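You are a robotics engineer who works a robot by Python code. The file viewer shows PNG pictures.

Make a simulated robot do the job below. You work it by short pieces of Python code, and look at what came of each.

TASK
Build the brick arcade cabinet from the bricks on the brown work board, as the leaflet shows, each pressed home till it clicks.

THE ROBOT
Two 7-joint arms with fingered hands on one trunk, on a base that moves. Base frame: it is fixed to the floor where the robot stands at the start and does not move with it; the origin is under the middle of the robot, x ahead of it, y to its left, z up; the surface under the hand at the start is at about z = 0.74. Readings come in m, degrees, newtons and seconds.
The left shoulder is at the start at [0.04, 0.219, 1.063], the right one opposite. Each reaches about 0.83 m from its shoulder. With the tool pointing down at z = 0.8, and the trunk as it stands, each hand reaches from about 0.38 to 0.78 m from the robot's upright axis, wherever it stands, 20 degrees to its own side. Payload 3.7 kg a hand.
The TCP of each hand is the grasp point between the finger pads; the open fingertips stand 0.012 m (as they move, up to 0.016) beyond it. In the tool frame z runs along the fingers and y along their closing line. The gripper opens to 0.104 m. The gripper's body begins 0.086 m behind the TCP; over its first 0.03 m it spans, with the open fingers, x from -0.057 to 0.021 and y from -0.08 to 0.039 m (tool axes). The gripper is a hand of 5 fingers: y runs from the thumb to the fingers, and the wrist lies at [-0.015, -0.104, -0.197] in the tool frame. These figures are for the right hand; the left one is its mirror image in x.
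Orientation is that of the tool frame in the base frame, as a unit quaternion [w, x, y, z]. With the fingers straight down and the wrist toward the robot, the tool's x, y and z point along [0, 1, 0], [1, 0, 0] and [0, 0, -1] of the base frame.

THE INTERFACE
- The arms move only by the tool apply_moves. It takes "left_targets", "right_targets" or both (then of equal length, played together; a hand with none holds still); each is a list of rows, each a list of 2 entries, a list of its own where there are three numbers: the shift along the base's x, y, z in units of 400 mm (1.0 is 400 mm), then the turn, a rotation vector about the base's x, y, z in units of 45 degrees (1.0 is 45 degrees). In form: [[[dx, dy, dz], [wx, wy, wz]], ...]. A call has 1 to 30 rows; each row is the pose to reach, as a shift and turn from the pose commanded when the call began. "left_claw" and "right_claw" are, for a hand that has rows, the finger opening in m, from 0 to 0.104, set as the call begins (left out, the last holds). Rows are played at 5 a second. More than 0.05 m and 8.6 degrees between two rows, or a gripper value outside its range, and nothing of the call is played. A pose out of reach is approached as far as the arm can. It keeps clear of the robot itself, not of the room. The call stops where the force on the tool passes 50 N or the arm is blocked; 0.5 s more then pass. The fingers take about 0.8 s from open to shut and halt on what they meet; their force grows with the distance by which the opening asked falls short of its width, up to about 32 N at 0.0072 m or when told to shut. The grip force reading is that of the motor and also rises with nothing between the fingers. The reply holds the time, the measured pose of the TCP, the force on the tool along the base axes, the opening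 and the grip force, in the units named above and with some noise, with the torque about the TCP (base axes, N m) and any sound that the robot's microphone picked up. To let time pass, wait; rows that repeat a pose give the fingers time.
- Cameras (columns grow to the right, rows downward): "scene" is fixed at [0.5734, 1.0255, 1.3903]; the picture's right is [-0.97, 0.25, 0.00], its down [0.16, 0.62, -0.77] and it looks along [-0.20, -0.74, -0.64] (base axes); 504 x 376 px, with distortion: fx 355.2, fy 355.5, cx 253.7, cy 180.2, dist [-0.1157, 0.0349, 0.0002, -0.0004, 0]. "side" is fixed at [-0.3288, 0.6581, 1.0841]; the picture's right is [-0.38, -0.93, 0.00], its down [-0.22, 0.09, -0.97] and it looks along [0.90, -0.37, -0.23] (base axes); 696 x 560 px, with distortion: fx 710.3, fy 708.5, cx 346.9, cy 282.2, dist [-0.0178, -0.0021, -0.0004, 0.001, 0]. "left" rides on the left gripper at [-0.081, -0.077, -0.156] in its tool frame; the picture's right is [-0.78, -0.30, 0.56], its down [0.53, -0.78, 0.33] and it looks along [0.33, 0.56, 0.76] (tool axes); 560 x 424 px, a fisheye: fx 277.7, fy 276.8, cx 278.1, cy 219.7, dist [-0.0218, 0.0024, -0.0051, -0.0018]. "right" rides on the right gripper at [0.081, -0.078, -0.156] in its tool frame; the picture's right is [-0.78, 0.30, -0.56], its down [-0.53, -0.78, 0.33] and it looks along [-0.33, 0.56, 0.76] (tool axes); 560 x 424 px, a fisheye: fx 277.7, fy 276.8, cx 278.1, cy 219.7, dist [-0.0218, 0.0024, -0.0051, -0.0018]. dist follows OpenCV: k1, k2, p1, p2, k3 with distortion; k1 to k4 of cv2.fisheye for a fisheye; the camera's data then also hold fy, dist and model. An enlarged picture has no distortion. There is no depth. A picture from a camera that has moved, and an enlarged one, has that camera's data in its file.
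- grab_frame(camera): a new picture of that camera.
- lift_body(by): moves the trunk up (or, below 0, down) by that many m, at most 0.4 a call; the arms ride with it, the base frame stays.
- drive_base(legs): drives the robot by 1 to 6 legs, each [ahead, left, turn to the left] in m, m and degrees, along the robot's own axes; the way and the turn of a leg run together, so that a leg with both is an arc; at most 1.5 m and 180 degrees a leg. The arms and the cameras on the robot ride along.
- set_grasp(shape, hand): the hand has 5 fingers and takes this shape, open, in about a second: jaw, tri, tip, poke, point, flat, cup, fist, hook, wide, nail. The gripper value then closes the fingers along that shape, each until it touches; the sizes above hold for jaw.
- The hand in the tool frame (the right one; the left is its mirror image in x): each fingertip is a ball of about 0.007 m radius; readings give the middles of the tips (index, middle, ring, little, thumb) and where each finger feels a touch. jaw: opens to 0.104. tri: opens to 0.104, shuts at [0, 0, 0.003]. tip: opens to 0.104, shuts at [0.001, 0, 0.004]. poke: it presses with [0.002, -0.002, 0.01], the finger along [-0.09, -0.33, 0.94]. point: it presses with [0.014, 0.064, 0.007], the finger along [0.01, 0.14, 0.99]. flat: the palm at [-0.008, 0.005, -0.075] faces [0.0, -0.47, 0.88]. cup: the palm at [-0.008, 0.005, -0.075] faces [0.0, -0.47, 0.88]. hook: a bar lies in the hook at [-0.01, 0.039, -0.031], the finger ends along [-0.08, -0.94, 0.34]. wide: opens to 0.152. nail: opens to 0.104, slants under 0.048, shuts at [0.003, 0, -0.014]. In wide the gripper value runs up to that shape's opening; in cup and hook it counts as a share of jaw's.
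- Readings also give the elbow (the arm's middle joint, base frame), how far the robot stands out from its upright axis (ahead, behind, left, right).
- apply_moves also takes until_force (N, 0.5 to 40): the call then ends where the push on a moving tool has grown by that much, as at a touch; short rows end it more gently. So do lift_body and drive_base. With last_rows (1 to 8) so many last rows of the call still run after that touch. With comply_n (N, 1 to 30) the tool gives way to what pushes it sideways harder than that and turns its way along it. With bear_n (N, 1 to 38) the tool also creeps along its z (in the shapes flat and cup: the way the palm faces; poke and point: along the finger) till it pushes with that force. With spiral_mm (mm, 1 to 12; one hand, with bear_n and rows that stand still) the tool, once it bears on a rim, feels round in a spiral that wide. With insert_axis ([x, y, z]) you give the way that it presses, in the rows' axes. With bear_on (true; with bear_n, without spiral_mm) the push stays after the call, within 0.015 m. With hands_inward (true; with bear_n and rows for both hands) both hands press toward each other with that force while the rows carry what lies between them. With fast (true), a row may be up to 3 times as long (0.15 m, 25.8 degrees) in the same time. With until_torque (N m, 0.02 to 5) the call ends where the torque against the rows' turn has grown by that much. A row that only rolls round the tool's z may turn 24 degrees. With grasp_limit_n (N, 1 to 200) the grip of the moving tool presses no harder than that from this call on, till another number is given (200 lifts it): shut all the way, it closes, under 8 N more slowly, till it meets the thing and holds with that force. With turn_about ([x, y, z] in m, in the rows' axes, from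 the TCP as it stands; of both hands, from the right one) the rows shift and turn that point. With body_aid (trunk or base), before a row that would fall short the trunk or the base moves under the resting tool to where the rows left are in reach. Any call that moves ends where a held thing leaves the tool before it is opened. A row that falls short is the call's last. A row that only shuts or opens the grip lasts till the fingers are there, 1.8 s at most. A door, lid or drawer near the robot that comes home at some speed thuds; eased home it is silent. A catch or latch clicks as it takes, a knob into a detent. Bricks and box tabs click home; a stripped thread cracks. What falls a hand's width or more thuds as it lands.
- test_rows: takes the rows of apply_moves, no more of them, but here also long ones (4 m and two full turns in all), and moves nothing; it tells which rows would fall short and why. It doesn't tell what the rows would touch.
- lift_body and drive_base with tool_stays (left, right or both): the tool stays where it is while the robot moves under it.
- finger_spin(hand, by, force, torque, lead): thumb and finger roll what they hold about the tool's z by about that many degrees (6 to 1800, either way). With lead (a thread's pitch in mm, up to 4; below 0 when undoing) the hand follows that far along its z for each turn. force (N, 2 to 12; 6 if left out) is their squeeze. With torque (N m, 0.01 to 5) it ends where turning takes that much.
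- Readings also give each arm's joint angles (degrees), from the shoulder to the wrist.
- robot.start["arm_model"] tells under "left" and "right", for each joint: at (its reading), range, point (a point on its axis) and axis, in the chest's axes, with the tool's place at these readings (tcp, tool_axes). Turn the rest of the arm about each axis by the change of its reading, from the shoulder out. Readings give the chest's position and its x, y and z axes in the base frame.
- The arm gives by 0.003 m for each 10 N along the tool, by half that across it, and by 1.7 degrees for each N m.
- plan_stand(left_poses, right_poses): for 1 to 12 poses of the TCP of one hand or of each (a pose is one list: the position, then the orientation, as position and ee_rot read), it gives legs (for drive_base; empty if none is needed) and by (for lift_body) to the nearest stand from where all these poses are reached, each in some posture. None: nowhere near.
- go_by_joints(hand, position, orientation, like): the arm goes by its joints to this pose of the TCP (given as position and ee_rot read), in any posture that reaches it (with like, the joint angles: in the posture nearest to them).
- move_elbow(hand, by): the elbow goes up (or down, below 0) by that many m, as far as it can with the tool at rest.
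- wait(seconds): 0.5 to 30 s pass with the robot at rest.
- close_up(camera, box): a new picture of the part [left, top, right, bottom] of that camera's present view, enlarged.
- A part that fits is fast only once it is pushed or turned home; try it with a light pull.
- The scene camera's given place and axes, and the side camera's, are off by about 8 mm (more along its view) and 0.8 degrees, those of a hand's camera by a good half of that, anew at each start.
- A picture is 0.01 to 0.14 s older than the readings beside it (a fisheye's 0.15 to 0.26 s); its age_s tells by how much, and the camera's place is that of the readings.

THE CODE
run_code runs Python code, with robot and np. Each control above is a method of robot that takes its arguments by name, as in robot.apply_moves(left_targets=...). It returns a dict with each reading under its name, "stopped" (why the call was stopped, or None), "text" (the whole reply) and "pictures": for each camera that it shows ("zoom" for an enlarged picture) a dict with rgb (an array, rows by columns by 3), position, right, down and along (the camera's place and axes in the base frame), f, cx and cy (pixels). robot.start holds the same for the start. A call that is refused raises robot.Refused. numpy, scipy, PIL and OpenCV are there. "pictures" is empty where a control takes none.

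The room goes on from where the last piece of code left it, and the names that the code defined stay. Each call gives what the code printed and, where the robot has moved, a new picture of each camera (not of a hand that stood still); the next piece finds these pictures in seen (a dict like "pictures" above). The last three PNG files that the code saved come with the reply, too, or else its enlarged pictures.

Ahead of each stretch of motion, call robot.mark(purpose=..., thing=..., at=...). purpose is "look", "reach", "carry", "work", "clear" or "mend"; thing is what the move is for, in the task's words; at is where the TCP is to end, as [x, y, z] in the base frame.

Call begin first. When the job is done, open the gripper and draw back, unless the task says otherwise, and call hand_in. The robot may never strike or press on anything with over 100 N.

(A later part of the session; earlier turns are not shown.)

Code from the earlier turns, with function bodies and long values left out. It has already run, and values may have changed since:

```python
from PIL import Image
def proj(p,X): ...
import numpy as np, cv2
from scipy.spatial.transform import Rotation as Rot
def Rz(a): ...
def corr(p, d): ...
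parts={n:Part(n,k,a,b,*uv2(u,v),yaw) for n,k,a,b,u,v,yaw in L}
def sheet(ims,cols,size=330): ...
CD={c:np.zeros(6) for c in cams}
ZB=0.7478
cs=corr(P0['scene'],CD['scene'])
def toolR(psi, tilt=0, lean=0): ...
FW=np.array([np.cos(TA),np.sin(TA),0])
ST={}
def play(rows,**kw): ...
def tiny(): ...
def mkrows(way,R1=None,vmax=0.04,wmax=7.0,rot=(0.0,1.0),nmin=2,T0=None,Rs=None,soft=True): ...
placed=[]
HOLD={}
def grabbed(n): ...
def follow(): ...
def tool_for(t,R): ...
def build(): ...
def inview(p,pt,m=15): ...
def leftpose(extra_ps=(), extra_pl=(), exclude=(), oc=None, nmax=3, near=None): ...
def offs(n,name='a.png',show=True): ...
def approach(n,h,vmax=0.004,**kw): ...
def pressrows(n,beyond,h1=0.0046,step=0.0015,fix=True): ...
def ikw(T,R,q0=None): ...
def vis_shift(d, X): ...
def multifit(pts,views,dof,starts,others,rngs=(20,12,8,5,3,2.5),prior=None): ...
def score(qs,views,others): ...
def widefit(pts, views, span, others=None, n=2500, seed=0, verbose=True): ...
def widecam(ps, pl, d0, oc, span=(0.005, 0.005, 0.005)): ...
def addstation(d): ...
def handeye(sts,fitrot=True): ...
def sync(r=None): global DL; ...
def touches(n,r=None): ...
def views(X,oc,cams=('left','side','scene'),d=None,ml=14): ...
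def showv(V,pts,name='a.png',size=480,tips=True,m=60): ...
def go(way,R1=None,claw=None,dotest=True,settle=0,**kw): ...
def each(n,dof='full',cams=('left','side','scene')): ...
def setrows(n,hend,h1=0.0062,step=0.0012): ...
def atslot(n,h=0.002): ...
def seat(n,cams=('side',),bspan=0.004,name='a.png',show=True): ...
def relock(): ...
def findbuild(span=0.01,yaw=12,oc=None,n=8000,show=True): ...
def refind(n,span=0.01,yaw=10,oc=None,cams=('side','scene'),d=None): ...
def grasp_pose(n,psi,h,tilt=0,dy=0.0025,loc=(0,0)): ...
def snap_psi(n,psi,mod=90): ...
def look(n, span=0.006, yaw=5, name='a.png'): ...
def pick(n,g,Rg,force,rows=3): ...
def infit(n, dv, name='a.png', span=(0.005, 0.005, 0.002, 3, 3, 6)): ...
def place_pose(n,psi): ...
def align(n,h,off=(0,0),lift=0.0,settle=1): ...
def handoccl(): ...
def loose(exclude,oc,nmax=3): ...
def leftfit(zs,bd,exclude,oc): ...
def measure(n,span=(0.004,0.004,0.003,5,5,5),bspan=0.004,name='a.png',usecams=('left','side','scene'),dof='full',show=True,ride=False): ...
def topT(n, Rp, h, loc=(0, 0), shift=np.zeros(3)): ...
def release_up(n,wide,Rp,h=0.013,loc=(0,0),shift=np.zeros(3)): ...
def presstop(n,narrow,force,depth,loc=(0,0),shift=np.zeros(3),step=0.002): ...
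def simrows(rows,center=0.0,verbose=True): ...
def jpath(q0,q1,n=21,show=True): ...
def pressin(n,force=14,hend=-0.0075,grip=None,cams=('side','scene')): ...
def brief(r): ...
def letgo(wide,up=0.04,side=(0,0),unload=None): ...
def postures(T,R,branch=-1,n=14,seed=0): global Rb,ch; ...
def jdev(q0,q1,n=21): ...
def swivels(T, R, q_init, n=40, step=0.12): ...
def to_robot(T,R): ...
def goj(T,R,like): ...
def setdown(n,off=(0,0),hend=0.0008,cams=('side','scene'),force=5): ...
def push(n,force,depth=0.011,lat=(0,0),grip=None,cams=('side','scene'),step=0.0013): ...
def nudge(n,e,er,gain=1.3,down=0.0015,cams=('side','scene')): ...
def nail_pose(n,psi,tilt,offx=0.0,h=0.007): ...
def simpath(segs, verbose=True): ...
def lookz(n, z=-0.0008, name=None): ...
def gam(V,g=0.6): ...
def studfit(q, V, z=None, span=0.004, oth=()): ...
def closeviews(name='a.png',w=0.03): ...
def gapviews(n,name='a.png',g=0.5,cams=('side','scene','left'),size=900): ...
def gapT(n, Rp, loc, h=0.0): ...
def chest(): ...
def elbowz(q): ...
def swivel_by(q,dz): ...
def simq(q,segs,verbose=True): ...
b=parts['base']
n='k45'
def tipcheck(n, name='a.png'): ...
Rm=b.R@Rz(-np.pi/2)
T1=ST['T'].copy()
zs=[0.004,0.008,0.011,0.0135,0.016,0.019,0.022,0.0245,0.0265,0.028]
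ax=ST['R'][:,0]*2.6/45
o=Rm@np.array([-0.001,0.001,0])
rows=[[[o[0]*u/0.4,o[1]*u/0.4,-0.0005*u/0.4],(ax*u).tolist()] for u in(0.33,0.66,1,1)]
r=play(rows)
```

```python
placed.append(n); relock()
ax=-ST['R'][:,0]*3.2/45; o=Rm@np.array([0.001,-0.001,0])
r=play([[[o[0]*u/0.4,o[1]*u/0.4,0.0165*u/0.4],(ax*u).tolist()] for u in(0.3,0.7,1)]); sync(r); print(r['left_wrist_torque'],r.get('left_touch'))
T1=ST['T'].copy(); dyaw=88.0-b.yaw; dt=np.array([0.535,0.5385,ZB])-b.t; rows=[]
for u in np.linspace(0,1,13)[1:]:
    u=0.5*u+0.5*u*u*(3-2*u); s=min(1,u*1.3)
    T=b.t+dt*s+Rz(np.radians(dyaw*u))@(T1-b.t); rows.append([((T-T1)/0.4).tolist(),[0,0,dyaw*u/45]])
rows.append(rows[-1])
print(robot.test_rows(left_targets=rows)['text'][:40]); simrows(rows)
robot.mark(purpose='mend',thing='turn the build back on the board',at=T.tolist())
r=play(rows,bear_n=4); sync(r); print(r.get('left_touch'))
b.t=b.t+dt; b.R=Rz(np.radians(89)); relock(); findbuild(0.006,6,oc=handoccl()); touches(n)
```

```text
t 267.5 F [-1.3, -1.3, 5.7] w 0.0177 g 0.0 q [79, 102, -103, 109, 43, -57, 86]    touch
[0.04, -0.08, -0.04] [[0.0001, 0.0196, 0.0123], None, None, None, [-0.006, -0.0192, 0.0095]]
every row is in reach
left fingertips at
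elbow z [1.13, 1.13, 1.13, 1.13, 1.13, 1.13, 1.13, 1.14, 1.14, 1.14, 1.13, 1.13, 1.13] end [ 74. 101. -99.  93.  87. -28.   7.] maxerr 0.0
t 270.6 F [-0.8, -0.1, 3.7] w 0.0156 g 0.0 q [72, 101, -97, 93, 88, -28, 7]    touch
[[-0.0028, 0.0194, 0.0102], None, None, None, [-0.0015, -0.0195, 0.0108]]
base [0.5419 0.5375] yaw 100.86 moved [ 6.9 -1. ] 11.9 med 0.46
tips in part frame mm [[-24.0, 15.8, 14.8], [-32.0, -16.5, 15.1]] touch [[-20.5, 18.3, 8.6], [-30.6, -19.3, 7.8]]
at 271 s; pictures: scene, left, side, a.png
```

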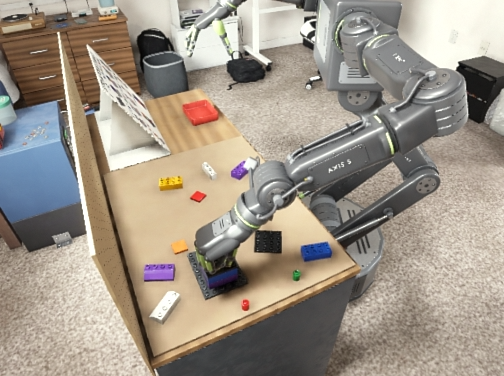

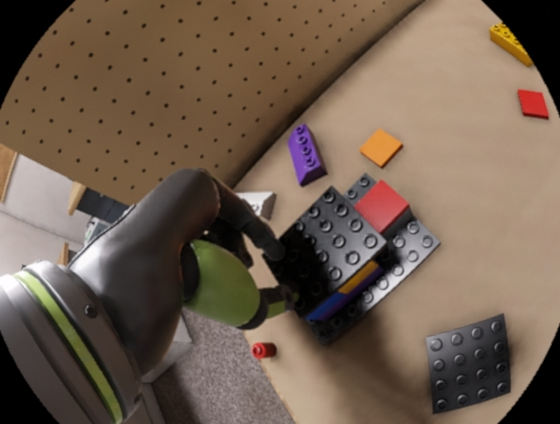

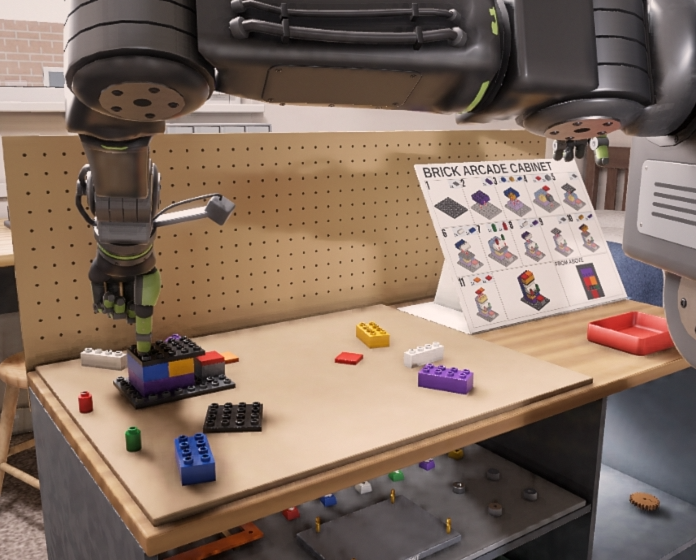

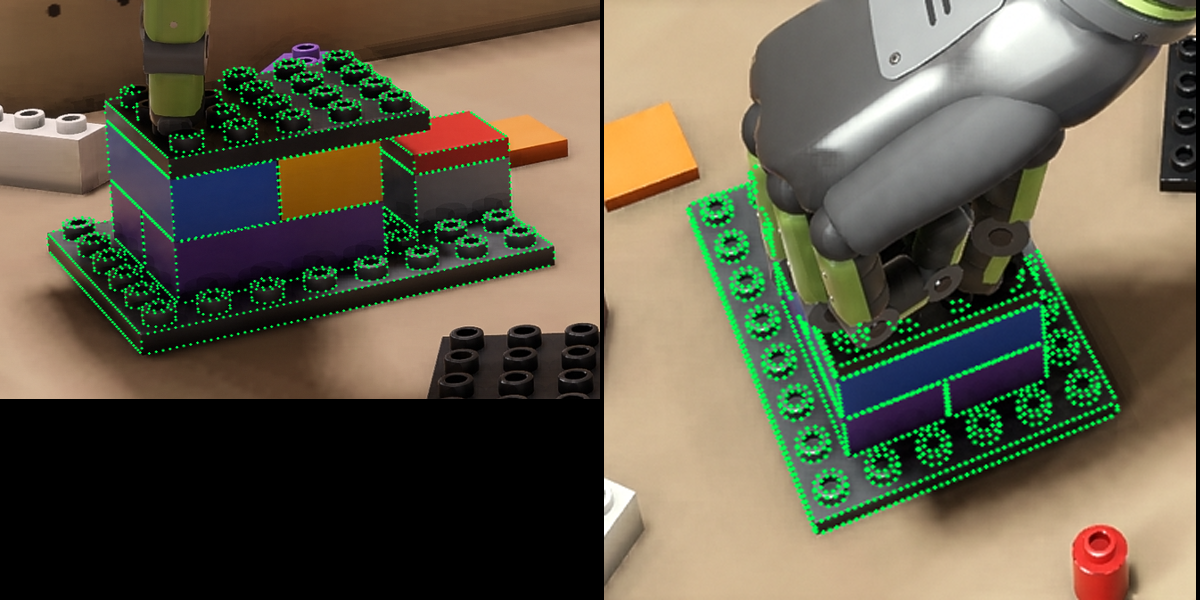

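```python
p=robot.start['pictures']['scene']; im=cv2.resize(p['rgb'],None,fx=4,fy=4,interpolation=cv2.INTER_CUBIC)
p2=corr(dict(cs) if isinstance(cs,dict) and 'position' in cs else p,CD['scene'])
uv=(proj(p2,b.corners()[1::2]-[0,0,0.004])+0.5)*4
for u in uv: cv2.circle(im,(int(u[0]),int(u[1])),4,(0,255,0),-1)
c=uv.mean(0).astype(int); Image.fromarray(im[c[1]-250:c[1]+250,c[0]-350:c[0]+350]).save('a.png')
```

```text
at 271 s; pictures: a.png
```

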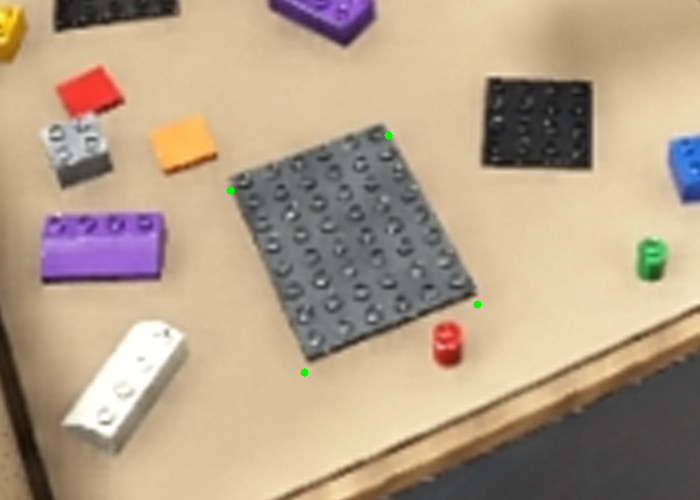

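```python
def handsph(w,nail=False):
    A=np.array; caps=[]; hw=w/2+0.0075
    if nail: th=A([-0.002,-hw,-0.0145]); ix=A([-0.002,hw,-0.014])
    else: th=A([0,-hw-0.0005,0.003]); ix=A([0,hw,0.004])
    k2=A([-0.002,0.5*th[1]-0.028,-0.055]); k1=th+[0,-0.013+0.13*w,-0.022]
    if nail: k1=th+[0,-0.024,0]; k2=A([-0.002,th[1]-0.028,-0.058])
    caps+=[(th,k1,0.008),(k1,k2,0.0115),(k2,A([0.0,-0.045,-0.095]),0.021),(k2+[0,0.004,0.006],k2+[0,0.004,-0.02],0.015)]
    if nail: k1=ix+[0,0.017,-0.005]; k2=ix+[0,0.033,-0.024]
    else: k1=ix+[0,0.012-0.08*w,-0.017]; k2=A([0,0.45*ix[1]+0.028,-0.045])
    caps+=[(ix,k1,0.008),(k1,k2,0.0105),(k2,A([-0.004,0.02,-0.09]),0.011)]
    for t in([0.0083,-0.0038,-0.0465],[0.0246,-0.0067,-0.0545],[0.037,-0.0079,-0.0622]):
        t=A(t); x=t[0]; z=t[2]+0.022; caps+=[(t,A([x,0.002,z]),0.009),(A([x,0.002,z]),A([x+0.006,0.026,z-0.004]),0.0095),(A([x+0.006,0.026,z-0.004]),A([x+0.008,0.02,-0.08]),0.0105)]
    caps+=[(A([-0.002,0.015,-0.095]),A([0.0,-0.05,-0.13]),0.022),(A([0.03,0.015,-0.095]),A([0.03,-0.05,-0.13]),0.027),(A([0.015,-0.05,-0.125]),A([0.015,-0.104,-0.197]),0.04),(A([-0.085,-0.083,-0.165]),A([-0.085,-0.083,-0.166]),0.026)]
    P=[];Rr=[]
    for a,c,r_ in caps:
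        for u in np.linspace(0,1,max(2,int(np.linalg.norm(c-a)/0.005))): P.append(a+(c-a)*u); Rr.append(r_)
    return A(P),A(Rr)
def boxdist(q,X):
    H=q.h()+(0.0042 if q.kind!='tile' else 0); L=(X-q.t)@q.R
    d=np.abs(L-[0,0,H/2])-[q.nx*0.008,q.ny*0.008,H/2]
    return np.linalg.norm(np.maximum(d,0),axis=1)+np.minimum(d.max(1),0)
def clearance(rows,w,skip=(),held=None,nail=False,T0=None,R0_=None,first=0,lim=0.025):
    T0=ST['T'] if T0 is None else T0; R0_=ST['R'] if R0_ is None else R0_; P,Rr=handsph(w,nail); out={}
    if held:
        q=parts[held]; E=np.array([[x,y,0] for x in np.linspace(-1,1,9) for y in np.linspace(-1,1,9)])*[q.nx*0.008,q.ny*0.008,0]; E=E@HOLD['R'].T+HOLD['t']
    for i,(a,wv) in enumerate(rows):
        if i<first: continue
        T=T0+np.array(a)*0.4; R=Rot.from_rotvec(np.radians(np.array(wv)*45)).as_matrix()@R0_; X=T+P@R.T
        def note(k,d):
            if d<lim and d<out.get(k,(9,))[0]: out[k]=(d,i)
        low=X[:,2]<1.08; note('peg',(0.835-X[low]@FW-Rr[low]).min())
        for k,q in parts.items():
            if k in skip or k==held: continue
            note(k,(boxdist(q,X)-Rr).min())
            if held: note('held-'+k,boxdist(q,T+E@R.T).min())
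    print('clearance mm (row):',{k:(round(v[0]*1000,1),v[1]) for k,v in sorted(out.items(),key=lambda z:z[1][0])}); return out
n='wslope'; psi=snap_psi(n,50); g,Rg=grasp_pose(n,psi,0.0108,tilt=-8,dy=0.0005,loc=(0,-0.001)); hov=g+[0,0,0.026]; T0=ST['T'].copy()
way=[T0+[0.001,0,0.014],T0+[0.03,0.008,0.028],hov+[-0.025,-0.008,0.04],hov]
rows=mkrows(way,Rg,rot=(0.15,0.9)); clearance(rows,0.076,first=2); simrows(rows)
clearance(mkrows([g],Rg,T0=hov,Rs=Rg),0.076,T0=hov,R0_=Rg); print(robot.test_rows(left_targets=rows)['text'][:40]); tiny()
```

```text
clearance mm (row): {'wslope': (np.float64(11.3), 14), 'peg': (np.float64(13.0), 14), 'k45': (np.float64(19.8), 6)}
elbow z [1.14, 1.14, 1.13, 1.13, 1.13, 1.12, 1.12, 1.12, 1.11, 1.11, 1.1, 1.1, 1.09, 1.09, 1.09] end [ 71.  76. -93.  67.  58. -45.  78.] maxerr 0.0
clearance mm (row): {'wslope': (np.float64(4.8), 5), 'peg': (np.float64(13.0), 0), 'pslope': (np.float64(20.9), 5)}
every row is in reach
left fingertips at
at 271 s; pictures: scene, side, z.png
```

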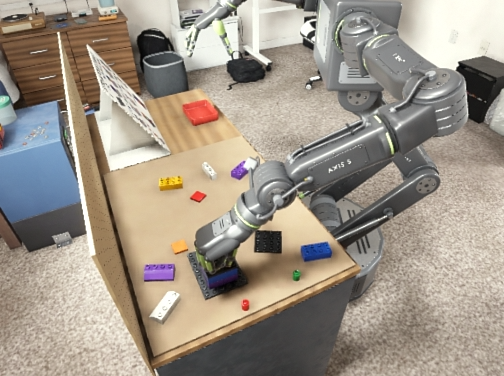

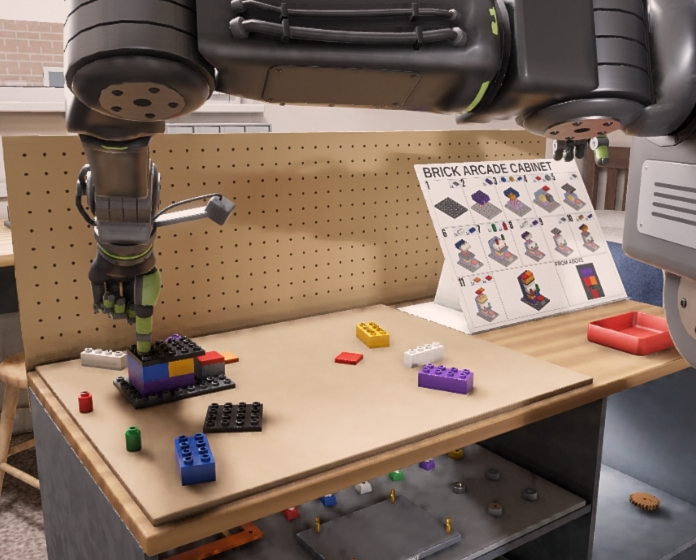

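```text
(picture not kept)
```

```python
assert ST['left_gripper_force']<1
robot.mark(purpose='reach',thing='white slope',at=g.tolist())
r=play([[[0,0,0.006/0.4],[0,0,0]],[[0,0,0.016/0.4],[0,0,0]]]); sync(r); assert 'left_touch' not in r
r=go(way[1:],Rg,claw=0.076,rot=(0.05,0.9),settle=2)
dv,dyaw=look(n)
X=np.array([ST['T']+[a,c,d] for a in(-0.06,0.07) for c in(-0.05,0.06) for d in(-0.04,0.06)])
Image.fromarray(sheet([v[0]['rgb'] for v in views(X,None,('scene','side'),ml=4)],2,650)).save('b.png')
```

```text
t 271.6 F [-0.7, -0.3, -0.2] w 0.0185 g 0.1 q [73, 102, -95, 94, 88, -31, 6]    
t 275.2 F [0.8, -0.8, 0.1] w 0.0776 g 0.1 q [71, 77, -94, 67, 58, -44, 78]    
   T [0.6561 0.6119 0.7865] err mm [-0.3  1.2 -1.5] roterr [-0.11  0.3  -0.28] elbow [0.2802, 0.5591, 1.0969]
fixed cams: moved [ 0.2 -0.1] 0.1 med 0.36
hand cam: part seen at [-2.   0.5  0.9] 0.1 med 0.36
at 275 s; pictures: scene, left, side, a.png, b.png
```

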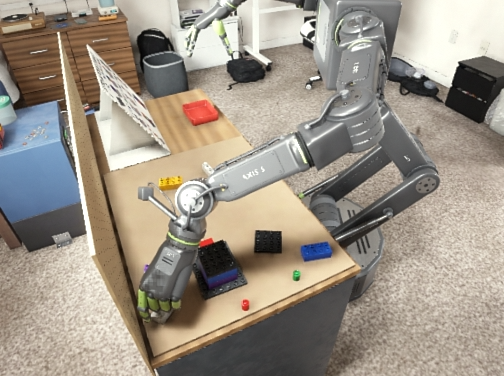

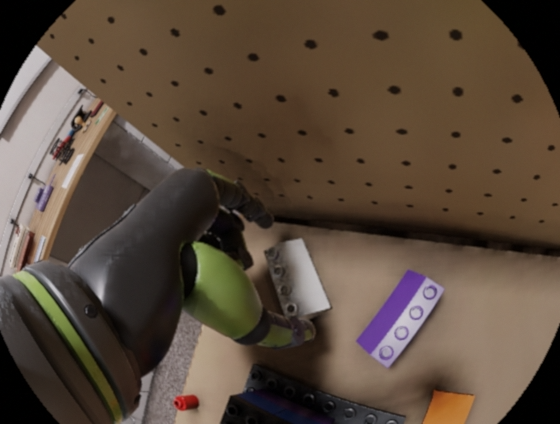

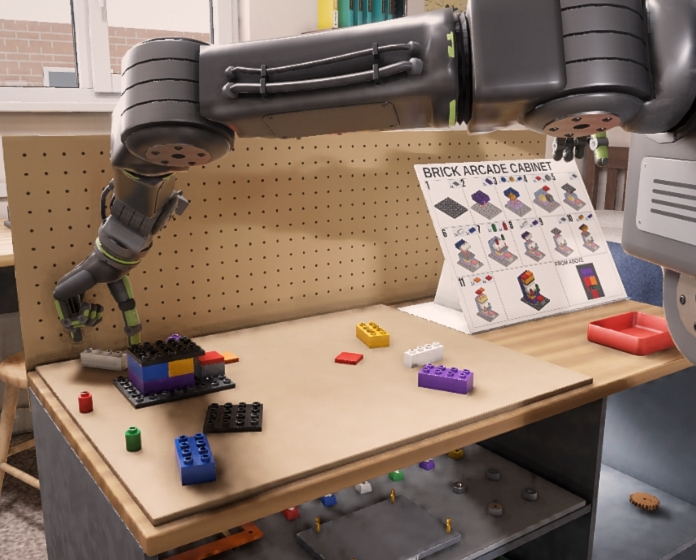

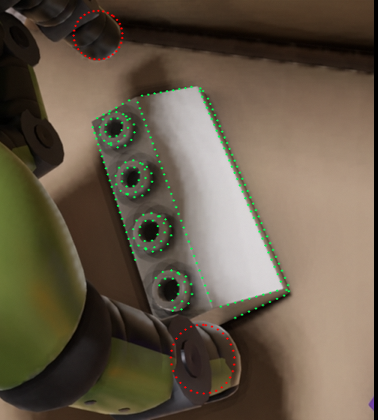

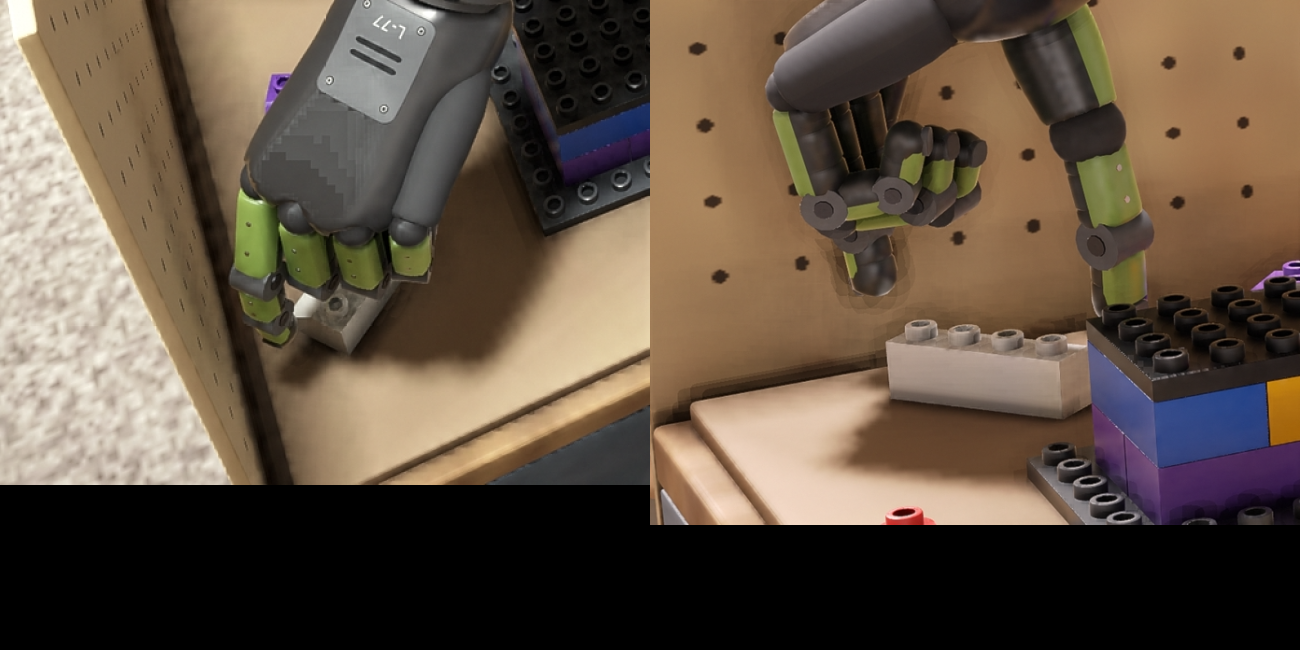

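```python
r=pick(n,g+dv*[1,1,0.5],Rg,10,rows=5); infit(n,dv)
```

```text
t 276.6 F [-0.1, 0.5, -0.9] w 0.0776 g 0.0 q [68, 75, -95, 65, 56, -42, 82]    
   T [0.6543 0.6098 0.7633] err mm [-0.1 -1.3  0.8] roterr [ 0.22 -0.36  0.16] elbow [0.288, 0.5496, 1.0891]
t 278.7 F [0.6, -0.6, 0.2] w 0.0585 g 10.1 q [68, 75, -95, 65, 56, -42, 82]    touch
[0.0, 0.034, 0.0045] [0.0002, -0.0391, 0.0034]
wslope [0.6533 0.6072 0.749 ] yaw -129.65 tilt [-1.6  1.1] fit [(198, 0.34)]
tips in part frame mm [[-36.8, -0.1, 10.1], [36.3, 0.2, 10.8]] touch [[-31.1, -0.9, 10.0], [31.5, 0.5, 10.2]]
at 279 s; pictures: scene, left, side, a.png
```

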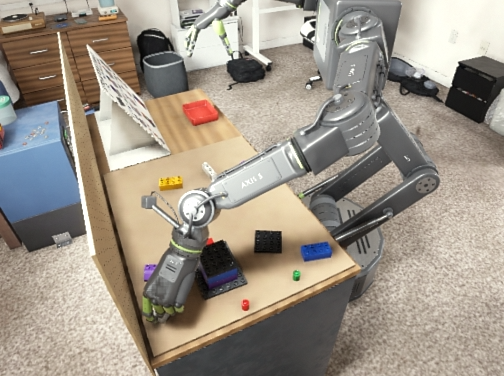

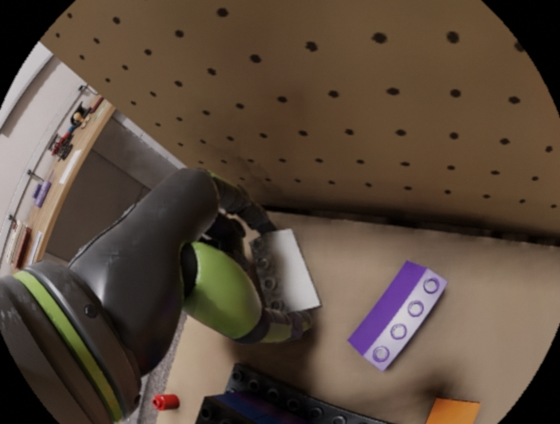

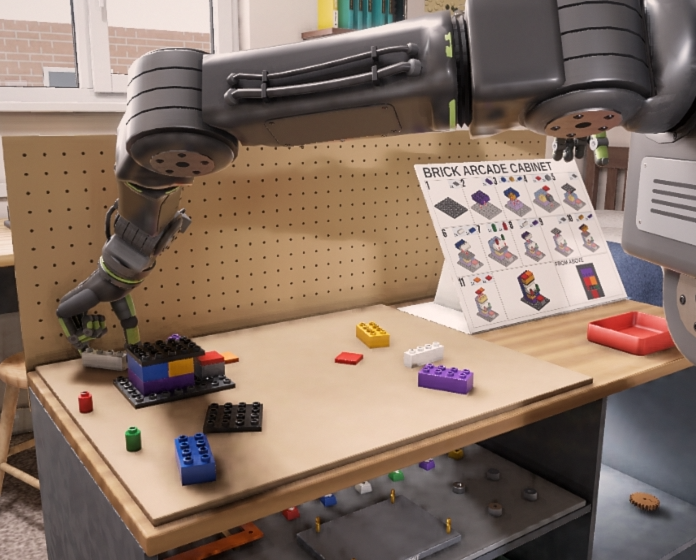

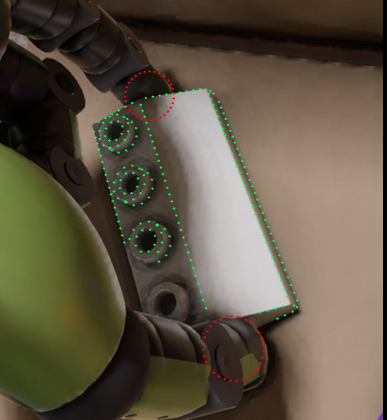

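```python
def carry(n,psi,thing,hh=0.011,off=(0,0),top=0.012,rot=(0.1,0.85),play_=True,cams=('side','scene'),minclear=0.003,bias=(-0.0012,0.001,0.0005),way=None,nail=False):
    Tt,Rt=place_pose(n,psi); Rm=parts['base'].R@Rz(-np.pi/2); hov=Tt+[0,0,hh]+Rm@np.array([off[0],off[1],0])+bias; T0=ST['T'].copy()
    d=hov-T0; L=np.linalg.norm(d[:2]); u=np.r_[d[:2]/L,0]; zt=hov[2]+top
    if way is None:
        way=[T0+u*0.004+[0,0,0.022],np.r_[(T0+u*max(0.3*L,L-0.16))[:2],T0[2]+(zt-T0[2])*0.8],np.r_[(hov-u*0.35*min(L,0.12))[:2],zt],hov+[0,0,top*0.4]-u*0.004,hov]
    rows=mkrows(way,Rt,rot=rot); out=clearance(rows,ST['left_grip_width']+0.003,held=n,first=2,nail=nail); o=simrows(rows)
    if not play_: return way,Rt
    if out and min(v[0] for v in out.values())<minclear: raise RuntimeError('too close')
    robot.mark(purpose='carry',thing=thing,at=Tt.tolist())
    r=go(way,Rt,rot=rot,settle=2); follow()
    return measure(n,usecams=cams)
e,er=carry(n,b.yaw-90,'white slope'); touches(n)
```

```text
clearance mm (row): {'held-k45': (np.float64(7.7), 12), 'k45': (np.float64(11.5), 12), 'held-blueA': (np.float64(14.1), 12), 'held-b22': (np.float64(14.1), 12), 'held-y22': (np.float64(14.1), 12), 'y22': (np.float64(17.7), 12), 'b22': (np.float64(17.9), 12), 'blueA': (np.float64(21.4), 4)}
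elbow z [1.09, 1.09, 1.1, 1.11, 1.12, 1.12, 1.13, 1.13, 1.14, 1.14, 1.14, 1.14, 1.14] end [ 72. 101. -95. 100.  70. -32.  40.] maxerr 0.0
t 281.8 F [0.3, 0.1, -0.9] w 0.0585 g 9.5 q [69, 101, -92, 100, 70, -31, 41]    touch
   T [0.5439 0.5404 0.8252] err mm [0.5 1.1 0.4] roterr [-0.02 -0.06  0.11] elbow [0.163, 0.5962, 1.1387]
base [0.5423 0.5376] yaw 100.62 moved [0.4 0.1] -0.2 med 0.43
scores [4.98, 5.03, 5.03] wslope [0.5422 0.5394 0.8107] yaw -168.92 tilt [ 0.2 -1.6] fit [(186, 0.49), (93, 0.63)]
OFFSET from its place (cols,back,up) mm [ 0.3   1.74 11.73] turn deg [ 1.62 -0.11  0.45]
tips in part frame mm [[-35.8, -0.7, 10.1], [37.3, -0.6, 10.9]] touch [[-30.9, -0.3, 10.7], [32.4, -0.4, 11.9]]
at 282 s; pictures: scene, left, side, a.png
```

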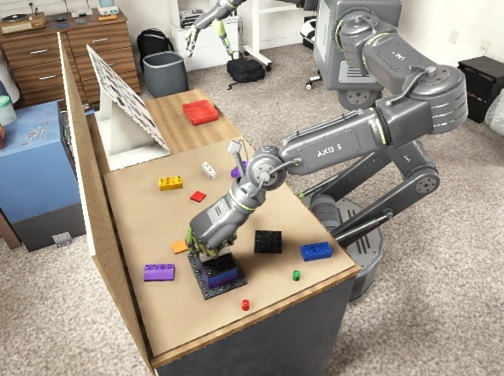

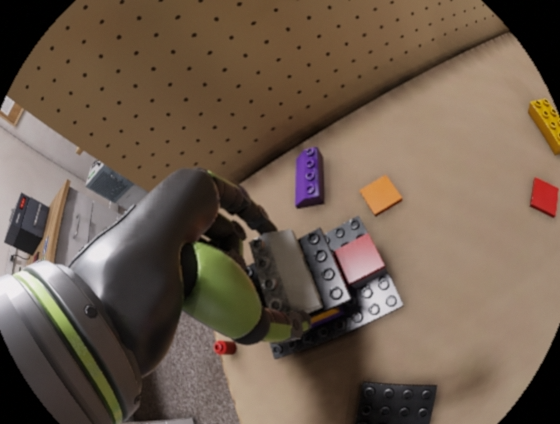

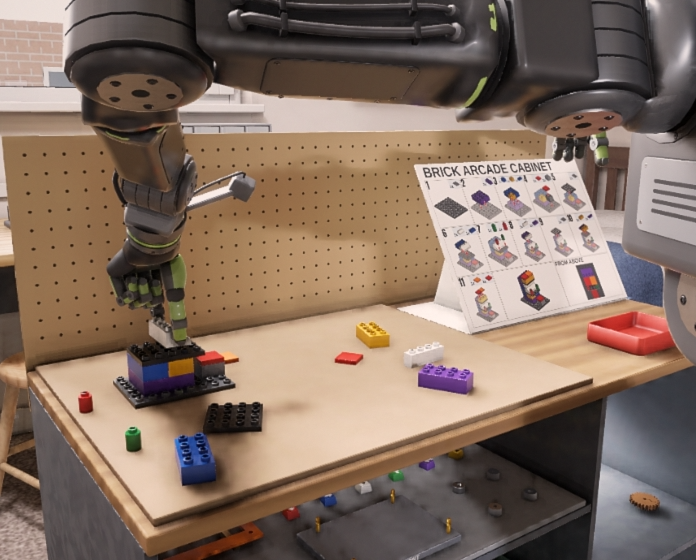

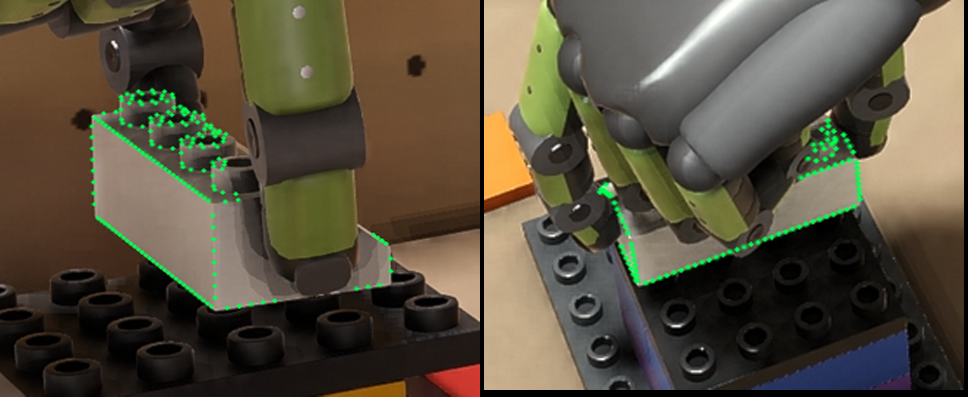

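```python
robot.mark(purpose='work',thing='white slope onto the black plate',at=(ST['T']-[0,0,0.012]).tolist())
e,er=setdown(n)
```

```text
t 284.3 F [1.0, -0.4, 2.7] w 0.0581 g 10.0 q [68, 100, -93, 98, 73, -28, 38] stopped in row 8 (left hand): the force on the tool changed by as much as was asked; the c   touch
TCP from seated pose [-1.2 -0.5  4.2]
base [0.5422 0.5378] yaw 100.66 moved [-0.1  0.2] 0.0 med 0.39
scores [4.71, 4.71, 4.71] wslope [0.5422 0.5378 0.8026] yaw -169.43 tilt [ 0.  -0.1] fit [(195, 0.42), (96, 0.47)]
OFFSET from its place (cols,back,up) mm [0.01 0.01 3.58] turn deg [ 0.09  0.   -0.08]
tips in part frame mm [[-34.6, -0.3, 10.7], [40.0, 0.3, 11.9]] touch [[-29.7, -0.3, 10.9], [33.4, 0.1, 11.8]]
at 284 s; pictures: scene, left, side, a.png
```

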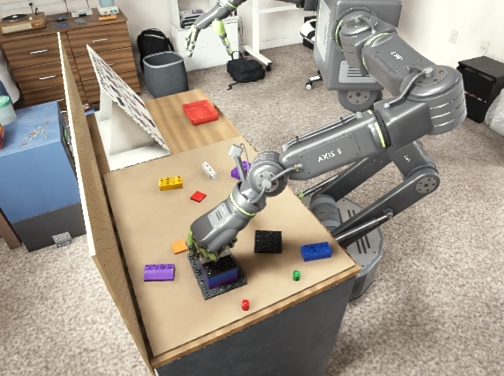

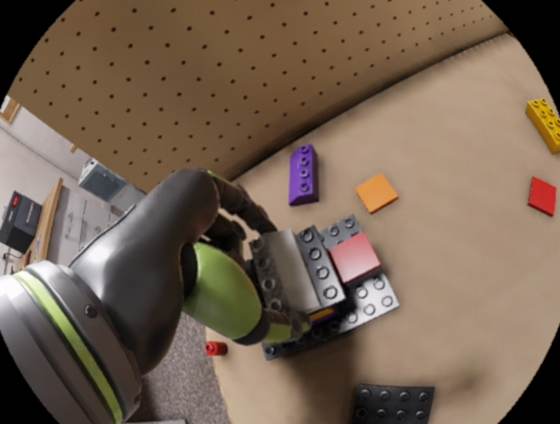

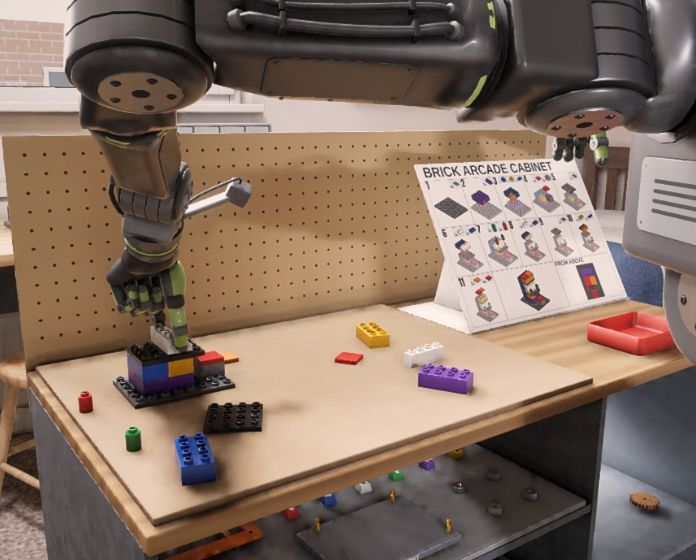

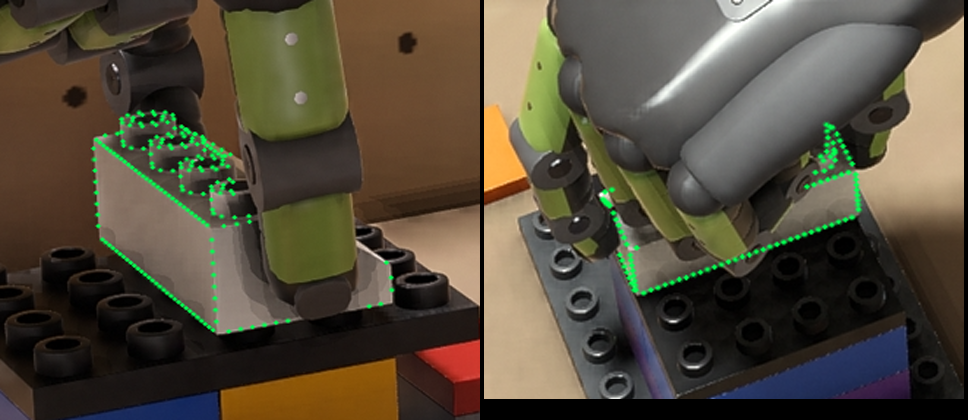

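```python
r=push(n,22,depth=0.020,grip=18,step=0.0017); print(r['left_wrist_torque'])
```

```text
t 287.3 F [-0.5, 1.2, 5.2] w 0.0569 g 17.9 q [67, 100, -94, 98, 72, -26, 39] stopped in row 12 (left hand): the force on the tool changed by as much as was asked; the  ['heard: click']  touch
base [0.5448 0.5386] yaw 101.01 moved [2.6 0.8] 0.4 med 0.40
scores [3.96, 3.95, 3.96] wslope [0.5447 0.5386 0.7993] yaw -168.97 tilt [-0.   0.1] fit [(176, 0.38), (83, 0.33)]
OFFSET from its place (cols,back,up) mm [-0.15  0.01  0.28] turn deg [-0.11 -0.03  0.02]
tips in part frame mm [[-35.6, -0.7, 10.0], [38.6, 0.1, 8.5]] touch [[-31.0, -0.8, 9.8], [33.6, -0.1, 8.0]]
[-0.03, -0.01, 0.0]
at 287 s; pictures: scene, left, side, a.png
```

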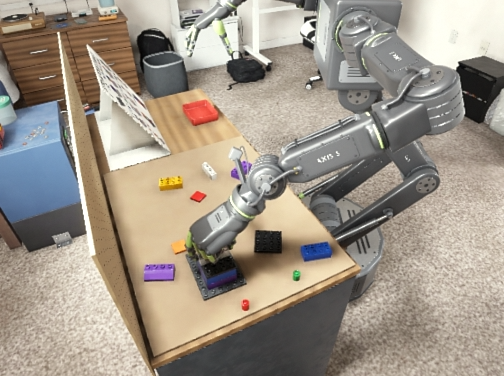

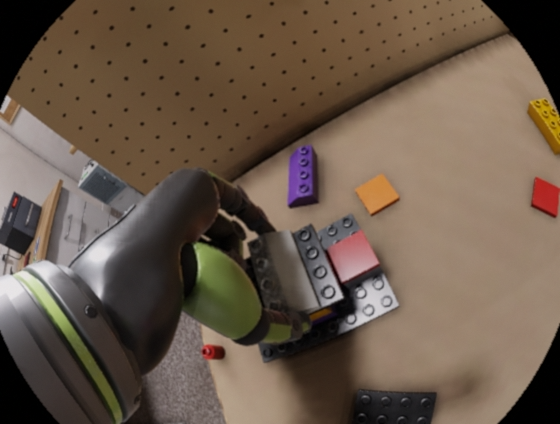

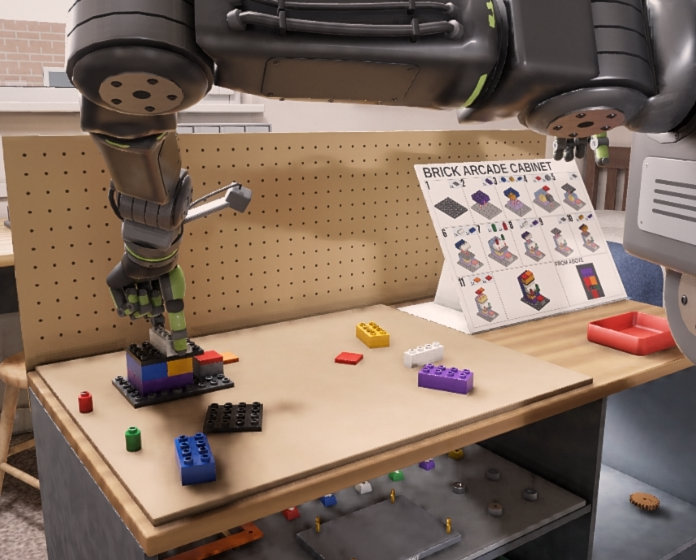

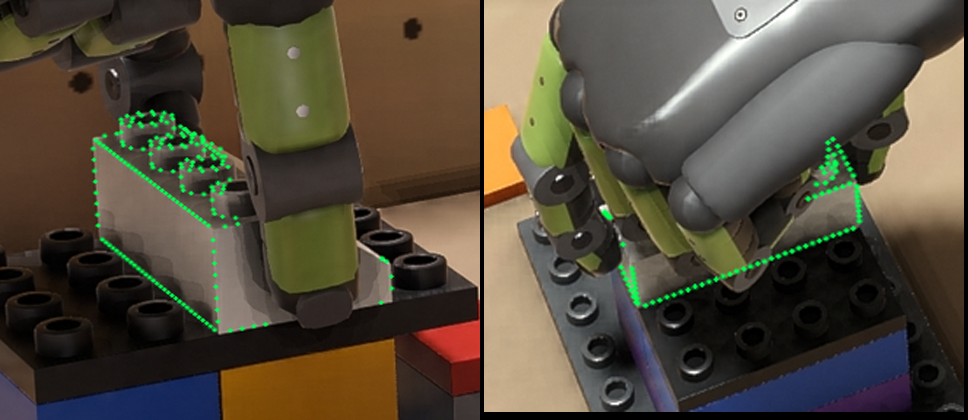

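```python
placed.append(n); relock()
robot.mark(purpose='clear',thing='white slope',at=(ST['T']+[0,0,0.035]).tolist())
r=letgo(0.078,up=0.03); assert r['left_gripper_force']<1 and 'left_touch' not in r
def reachplan(n,psi,h,tilt=0,w=0.078,loc=(0,0),rot=(0.05,0.85),hh=0.026,way=None,lean=0,dy=0.0005,up=0.008):
    g,Rg=grasp_pose(n,psi,h,tilt=tilt,dy=dy,loc=loc); Rg=toolR(psi,tilt,lean); hov=g+[0,0,hh]; T0=ST['T'].copy()
    d=hov-T0; L=np.linalg.norm(d[:2]); u=np.r_[d[:2]/L,0]; zt=max(T0[2],hov[2])+up
    if way is None: way=[np.r_[(T0+u*min(0.3*L,0.05))[:2],zt],np.r_[(hov-u*min(0.3*L,0.06))[:2],hov[2]+0.6*(zt-hov[2])],hov]
    rows=mkrows(way,Rg,rot=rot); clearance(rows,w); simq(ST['left_joint angles'],[(way,Rg,dict(rot=rot)),([g],Rg,{})])
    clearance(mkrows([g],Rg,T0=hov,Rs=Rg),w,T0=hov,R0_=Rg)
    return g,Rg,way
n='blueB'; refind(n)
for tilt in(-8,0,8):
    g,Rg,way=reachplan(n,snap_psi(n,0),0.0115,tilt)
tiny()
```

```text
t 287.9 F [0.0, 0.5, 1.9] w 0.0569 g 17.6 q [67, 100, -94, 98, 72, -27, 39]    touch
t 289.4 F [-0.3, -0.1, 0.1] w 0.0784 g 0.1 q [68, 102, -89, 100, 76, -32, 36]    
blueB [0.3151 0.5535 0.7478] yaw -3.49 tilt [0. 0.] fit [(360, 0.44), (378, 0.24)]
   moved [ 0.1 -0.1] 0.0
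clearance mm (row): {'blueB': (np.float64(12.5), 12), 'wslope': (np.float64(13.9), 1)}
   13 rows; end q [  81.  135. -119.  115.  111.  -22.  -30.] elbow [-0.02  0.56  1.15] err 0.0 j6 max -21 max step 15.0
   6 rows; end q [  85.  133. -124.  112.  111.  -20.  -32.] elbow [-0.02  0.57  1.13] err 0.0 j6 max -20 max step 2.0
clearance mm (row): {'blueB': (np.float64(5.5), 5), 'k44': (np.float64(24.4), 5)}
clearance mm (row): {'blueB': (np.float64(12.5), 12), 'wslope': (np.float64(13.9), 1)}
   13 rows; end q [  64.  130. -115.  121.   73.   -6.    9.] elbow [0.02 0.57 1.2 ] err 0.0 j6 max -6 max step 6.0
   6 rows; end q [  73.  129. -123.  118.   67.   -8.   11.] elbow [0.01 0.58 1.17] err 0.0 j6 max -6 max step 4.0
clearance mm (row): {'blueB': (np.float64(6.5), 2), 'k44': (np.float64(23.2), 5)}
clearance mm (row): {'blueB': (np.float64(12.5), 12), 'wslope': (np.float64(13.9), 1)}
   13 rows; end q [  74.  134. -119.  126.   38.  -18.   34.] elbow [-0.01  0.57  1.17] err 0.0 j6 max -18 max step 8.0
   6 rows; end q [  81.  133. -126.  123.   34.  -18.   34.] elbow [-0.01  0.57  1.15] err 0.0 j6 max -18 max step 3.0
clearance mm (row): {'blueB': (np.float64(6.5), 2), 'k44': (np.float64(22.0), 5)}
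at 289 s; pictures: scene, left, side, z.png
```

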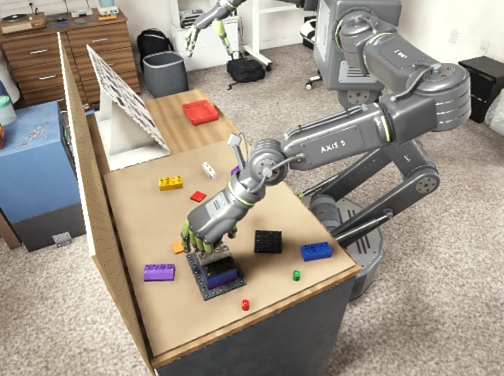

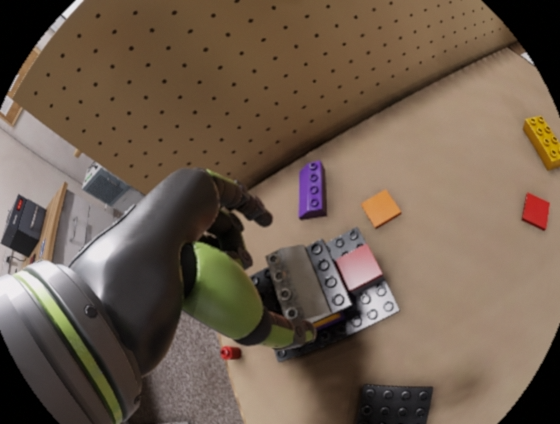

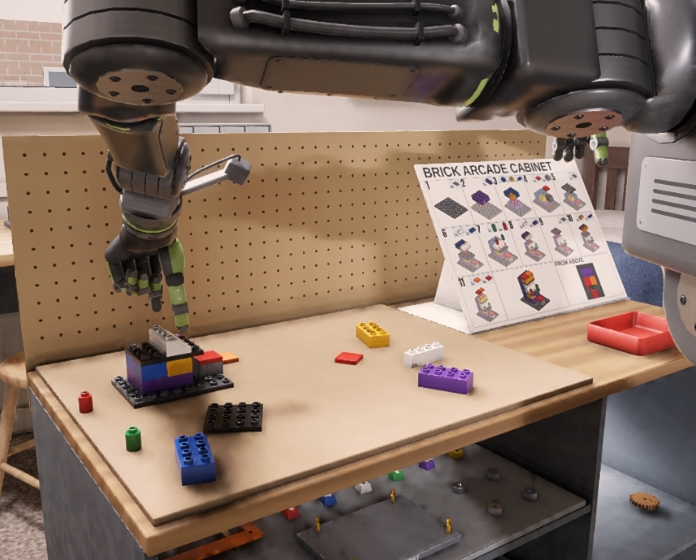

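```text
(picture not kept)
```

```python
def reachpick(n,g,Rg,way,w,force,thing,rot=(0.05,0.85),rows=5,maxdv=0.0045):
    robot.mark(purpose='reach',thing=thing,at=g.tolist())
    kw={} if w is None or abs(w-ST['left_grip_width'])<0.004 else dict(claw=w)
    r=go(way,Rg,rot=rot,settle=2,**kw)
    dv,dyaw=look(n,name='b.png')
    if np.abs(dv).max()>maxdv or abs(dyaw)>2.5: raise RuntimeError('check the look')
    r=pick(n,g+dv*[1,1,0.5],Rg,force,rows=rows); infit(n,dv); return r
r=reachpick(n,g,Rg,way,None,10,'blue 2x4')
```

```text
t 293.1 F [0.4, -0.6, 0.3] w 0.0784 g 0.1 q [74, 135, -118, 126, 41, -18, 31]    
   T [0.3163 0.5544 0.7891] err mm [0.7 1.4 0.4] roterr [-0.06  0.09  0.23] elbow [-0.0178, 0.5613, 1.1791]
fixed cams: moved [-0. -0.] -0.0 med 0.35
hand cam: part seen at [ 0.9  0.4 -0.1] -0.0 med 0.33
t 294.4 F [-1.2, -0.4, -0.7] w 0.0784 g 0.1 q [81, 134, -125, 124, 36, -19, 32]    
   T [0.3164 0.5542 0.7622] err mm [-0.1  0.8 -0.5] roterr [-0.02  0.19  0.13] elbow [-0.0206, 0.5661, 1.1495]
t 296.7 F [-0.5, 0.2, -0.2] w 0.0586 g 10.1 q [81, 134, -125, 124, 36, -19, 32]    touch
[0.0005, 0.0342, 0.0039] [0.0001, -0.0374, 0.0035]
blueB [0.3145 0.5546 0.7476] yaw -3.33 tilt [-0.5  0.1] fit [(279, 0.5)]
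tips in part frame mm [[35.4, 0.1, 10.0], [-36.2, -0.5, 11.1]] touch [[30.8, -0.3, 11.3], [-32.6, -0.1, 11.4]]
at 297 s; pictures: scene, left, side, b.png, a.png
```

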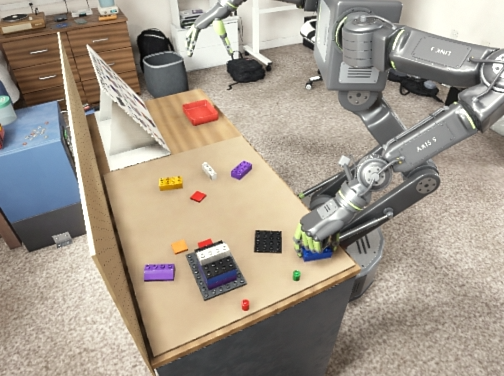

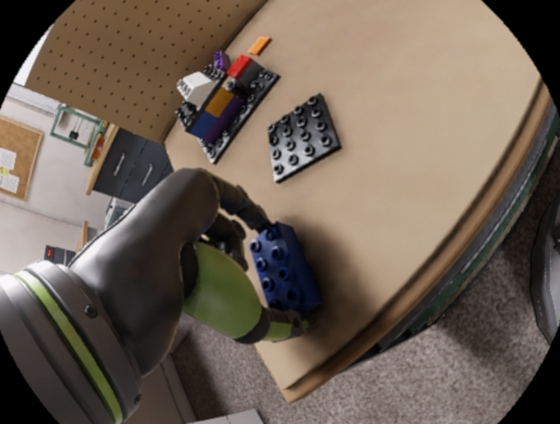

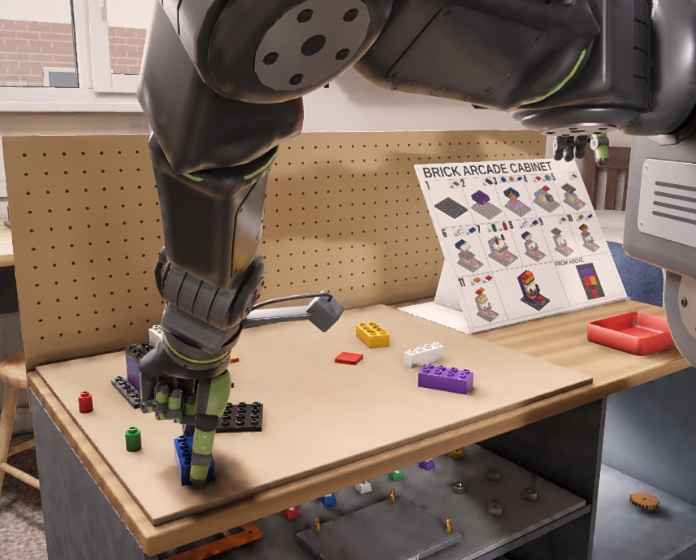

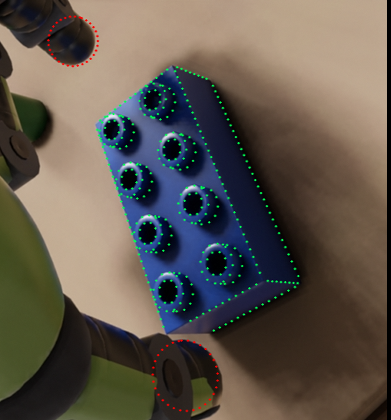

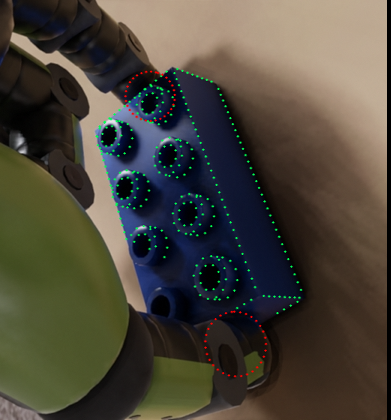

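```python
def way_side(n,psi,side,hh=0.011,off=(0,0),top=0.014,bias=(-0.0012,0.0005,0.0005)):
    # comes in over an offset 'side' (cols,back) from the place, so that it passes the neighbours
    Tt,Rt=place_pose(n,psi); Rm=parts['base'].R@Rz(-np.pi/2); hov=Tt+[0,0,hh]+Rm@np.array([off[0],off[1],0])+bias; T0=ST['T'].copy()
    S=Rm@np.array([side[0],side[1],0]); d=hov+S-T0; L=np.linalg.norm(d[:2]); u=np.r_[d[:2]/L,0]; zt=hov[2]+top
    return [T0+u*0.004+[0,0,0.022],np.r_[(T0+u*max(0.3*L,L-0.16))[:2],T0[2]+(zt-T0[2])*0.8],np.r_[(hov+S-u*0.35*min(L,0.14))[:2],zt],hov+S*0.5+[0,0,top*0.45]-u*0.004,hov]
way=way_side(n,b.yaw-90,(0,0.012),off=(0,0.004))
e,er=carry(n,b.yaw-90,'blue 2x4',way=way); touches(n)
```

```text
clearance mm (row): {'held-wslope': (np.float64(4.7), 12), 'held-k45': (np.float64(7.7), 12), 'k45': (np.float64(10.6), 12), 'wslope': (np.float64(13.1), 12), 'held-blueA': (np.float64(14.1), 12), 'held-b22': (np.float64(14.8), 12), 'held-y22': (np.float64(14.8), 12), 'blueA': (np.float64(16.7), 12), 'b22': (np.float64(24.0), 12)}
elbow z [1.15, 1.16, 1.18, 1.18, 1.17, 1.16, 1.15, 1.14, 1.14, 1.13, 1.13, 1.13, 1.13] end [ 74.  99. -95. 101.  56. -43.  44.] maxerr 0.0
t 300.4 F [0.8, 0.2, 0.1] w 0.0591 g 9.9 q [72, 100, -93, 101, 56, -42, 43]    touch
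   T [0.5398 0.5737 0.8252] err mm [1.6 0.  0.6] roterr [ 0.43 -0.14 -0.78] elbow [0.1662, 0.5996, 1.1347]
base [0.5443 0.5391] yaw 101.14 moved [-0.5  0.5] 0.1 med 0.46
scores [4.25, 4.25, 4.25] blueB [0.5391 0.5731 0.8114] yaw 9.99 tilt [ 0.5 -0.6] fit [(214, 0.43), (218, 0.4)]
OFFSET from its place (cols,back,up) mm [ 1.45  2.3  12.35] turn deg [ 0.69  0.38 -1.16]
tips in part frame mm [[35.6, -0.1, 9.1], [-36.7, 1.0, 10.4]] touch [[32.2, 0.4, 9.0], [-32.3, 0.9, 11.2]]
at 300 s; pictures: scene, left, side, a.png
```

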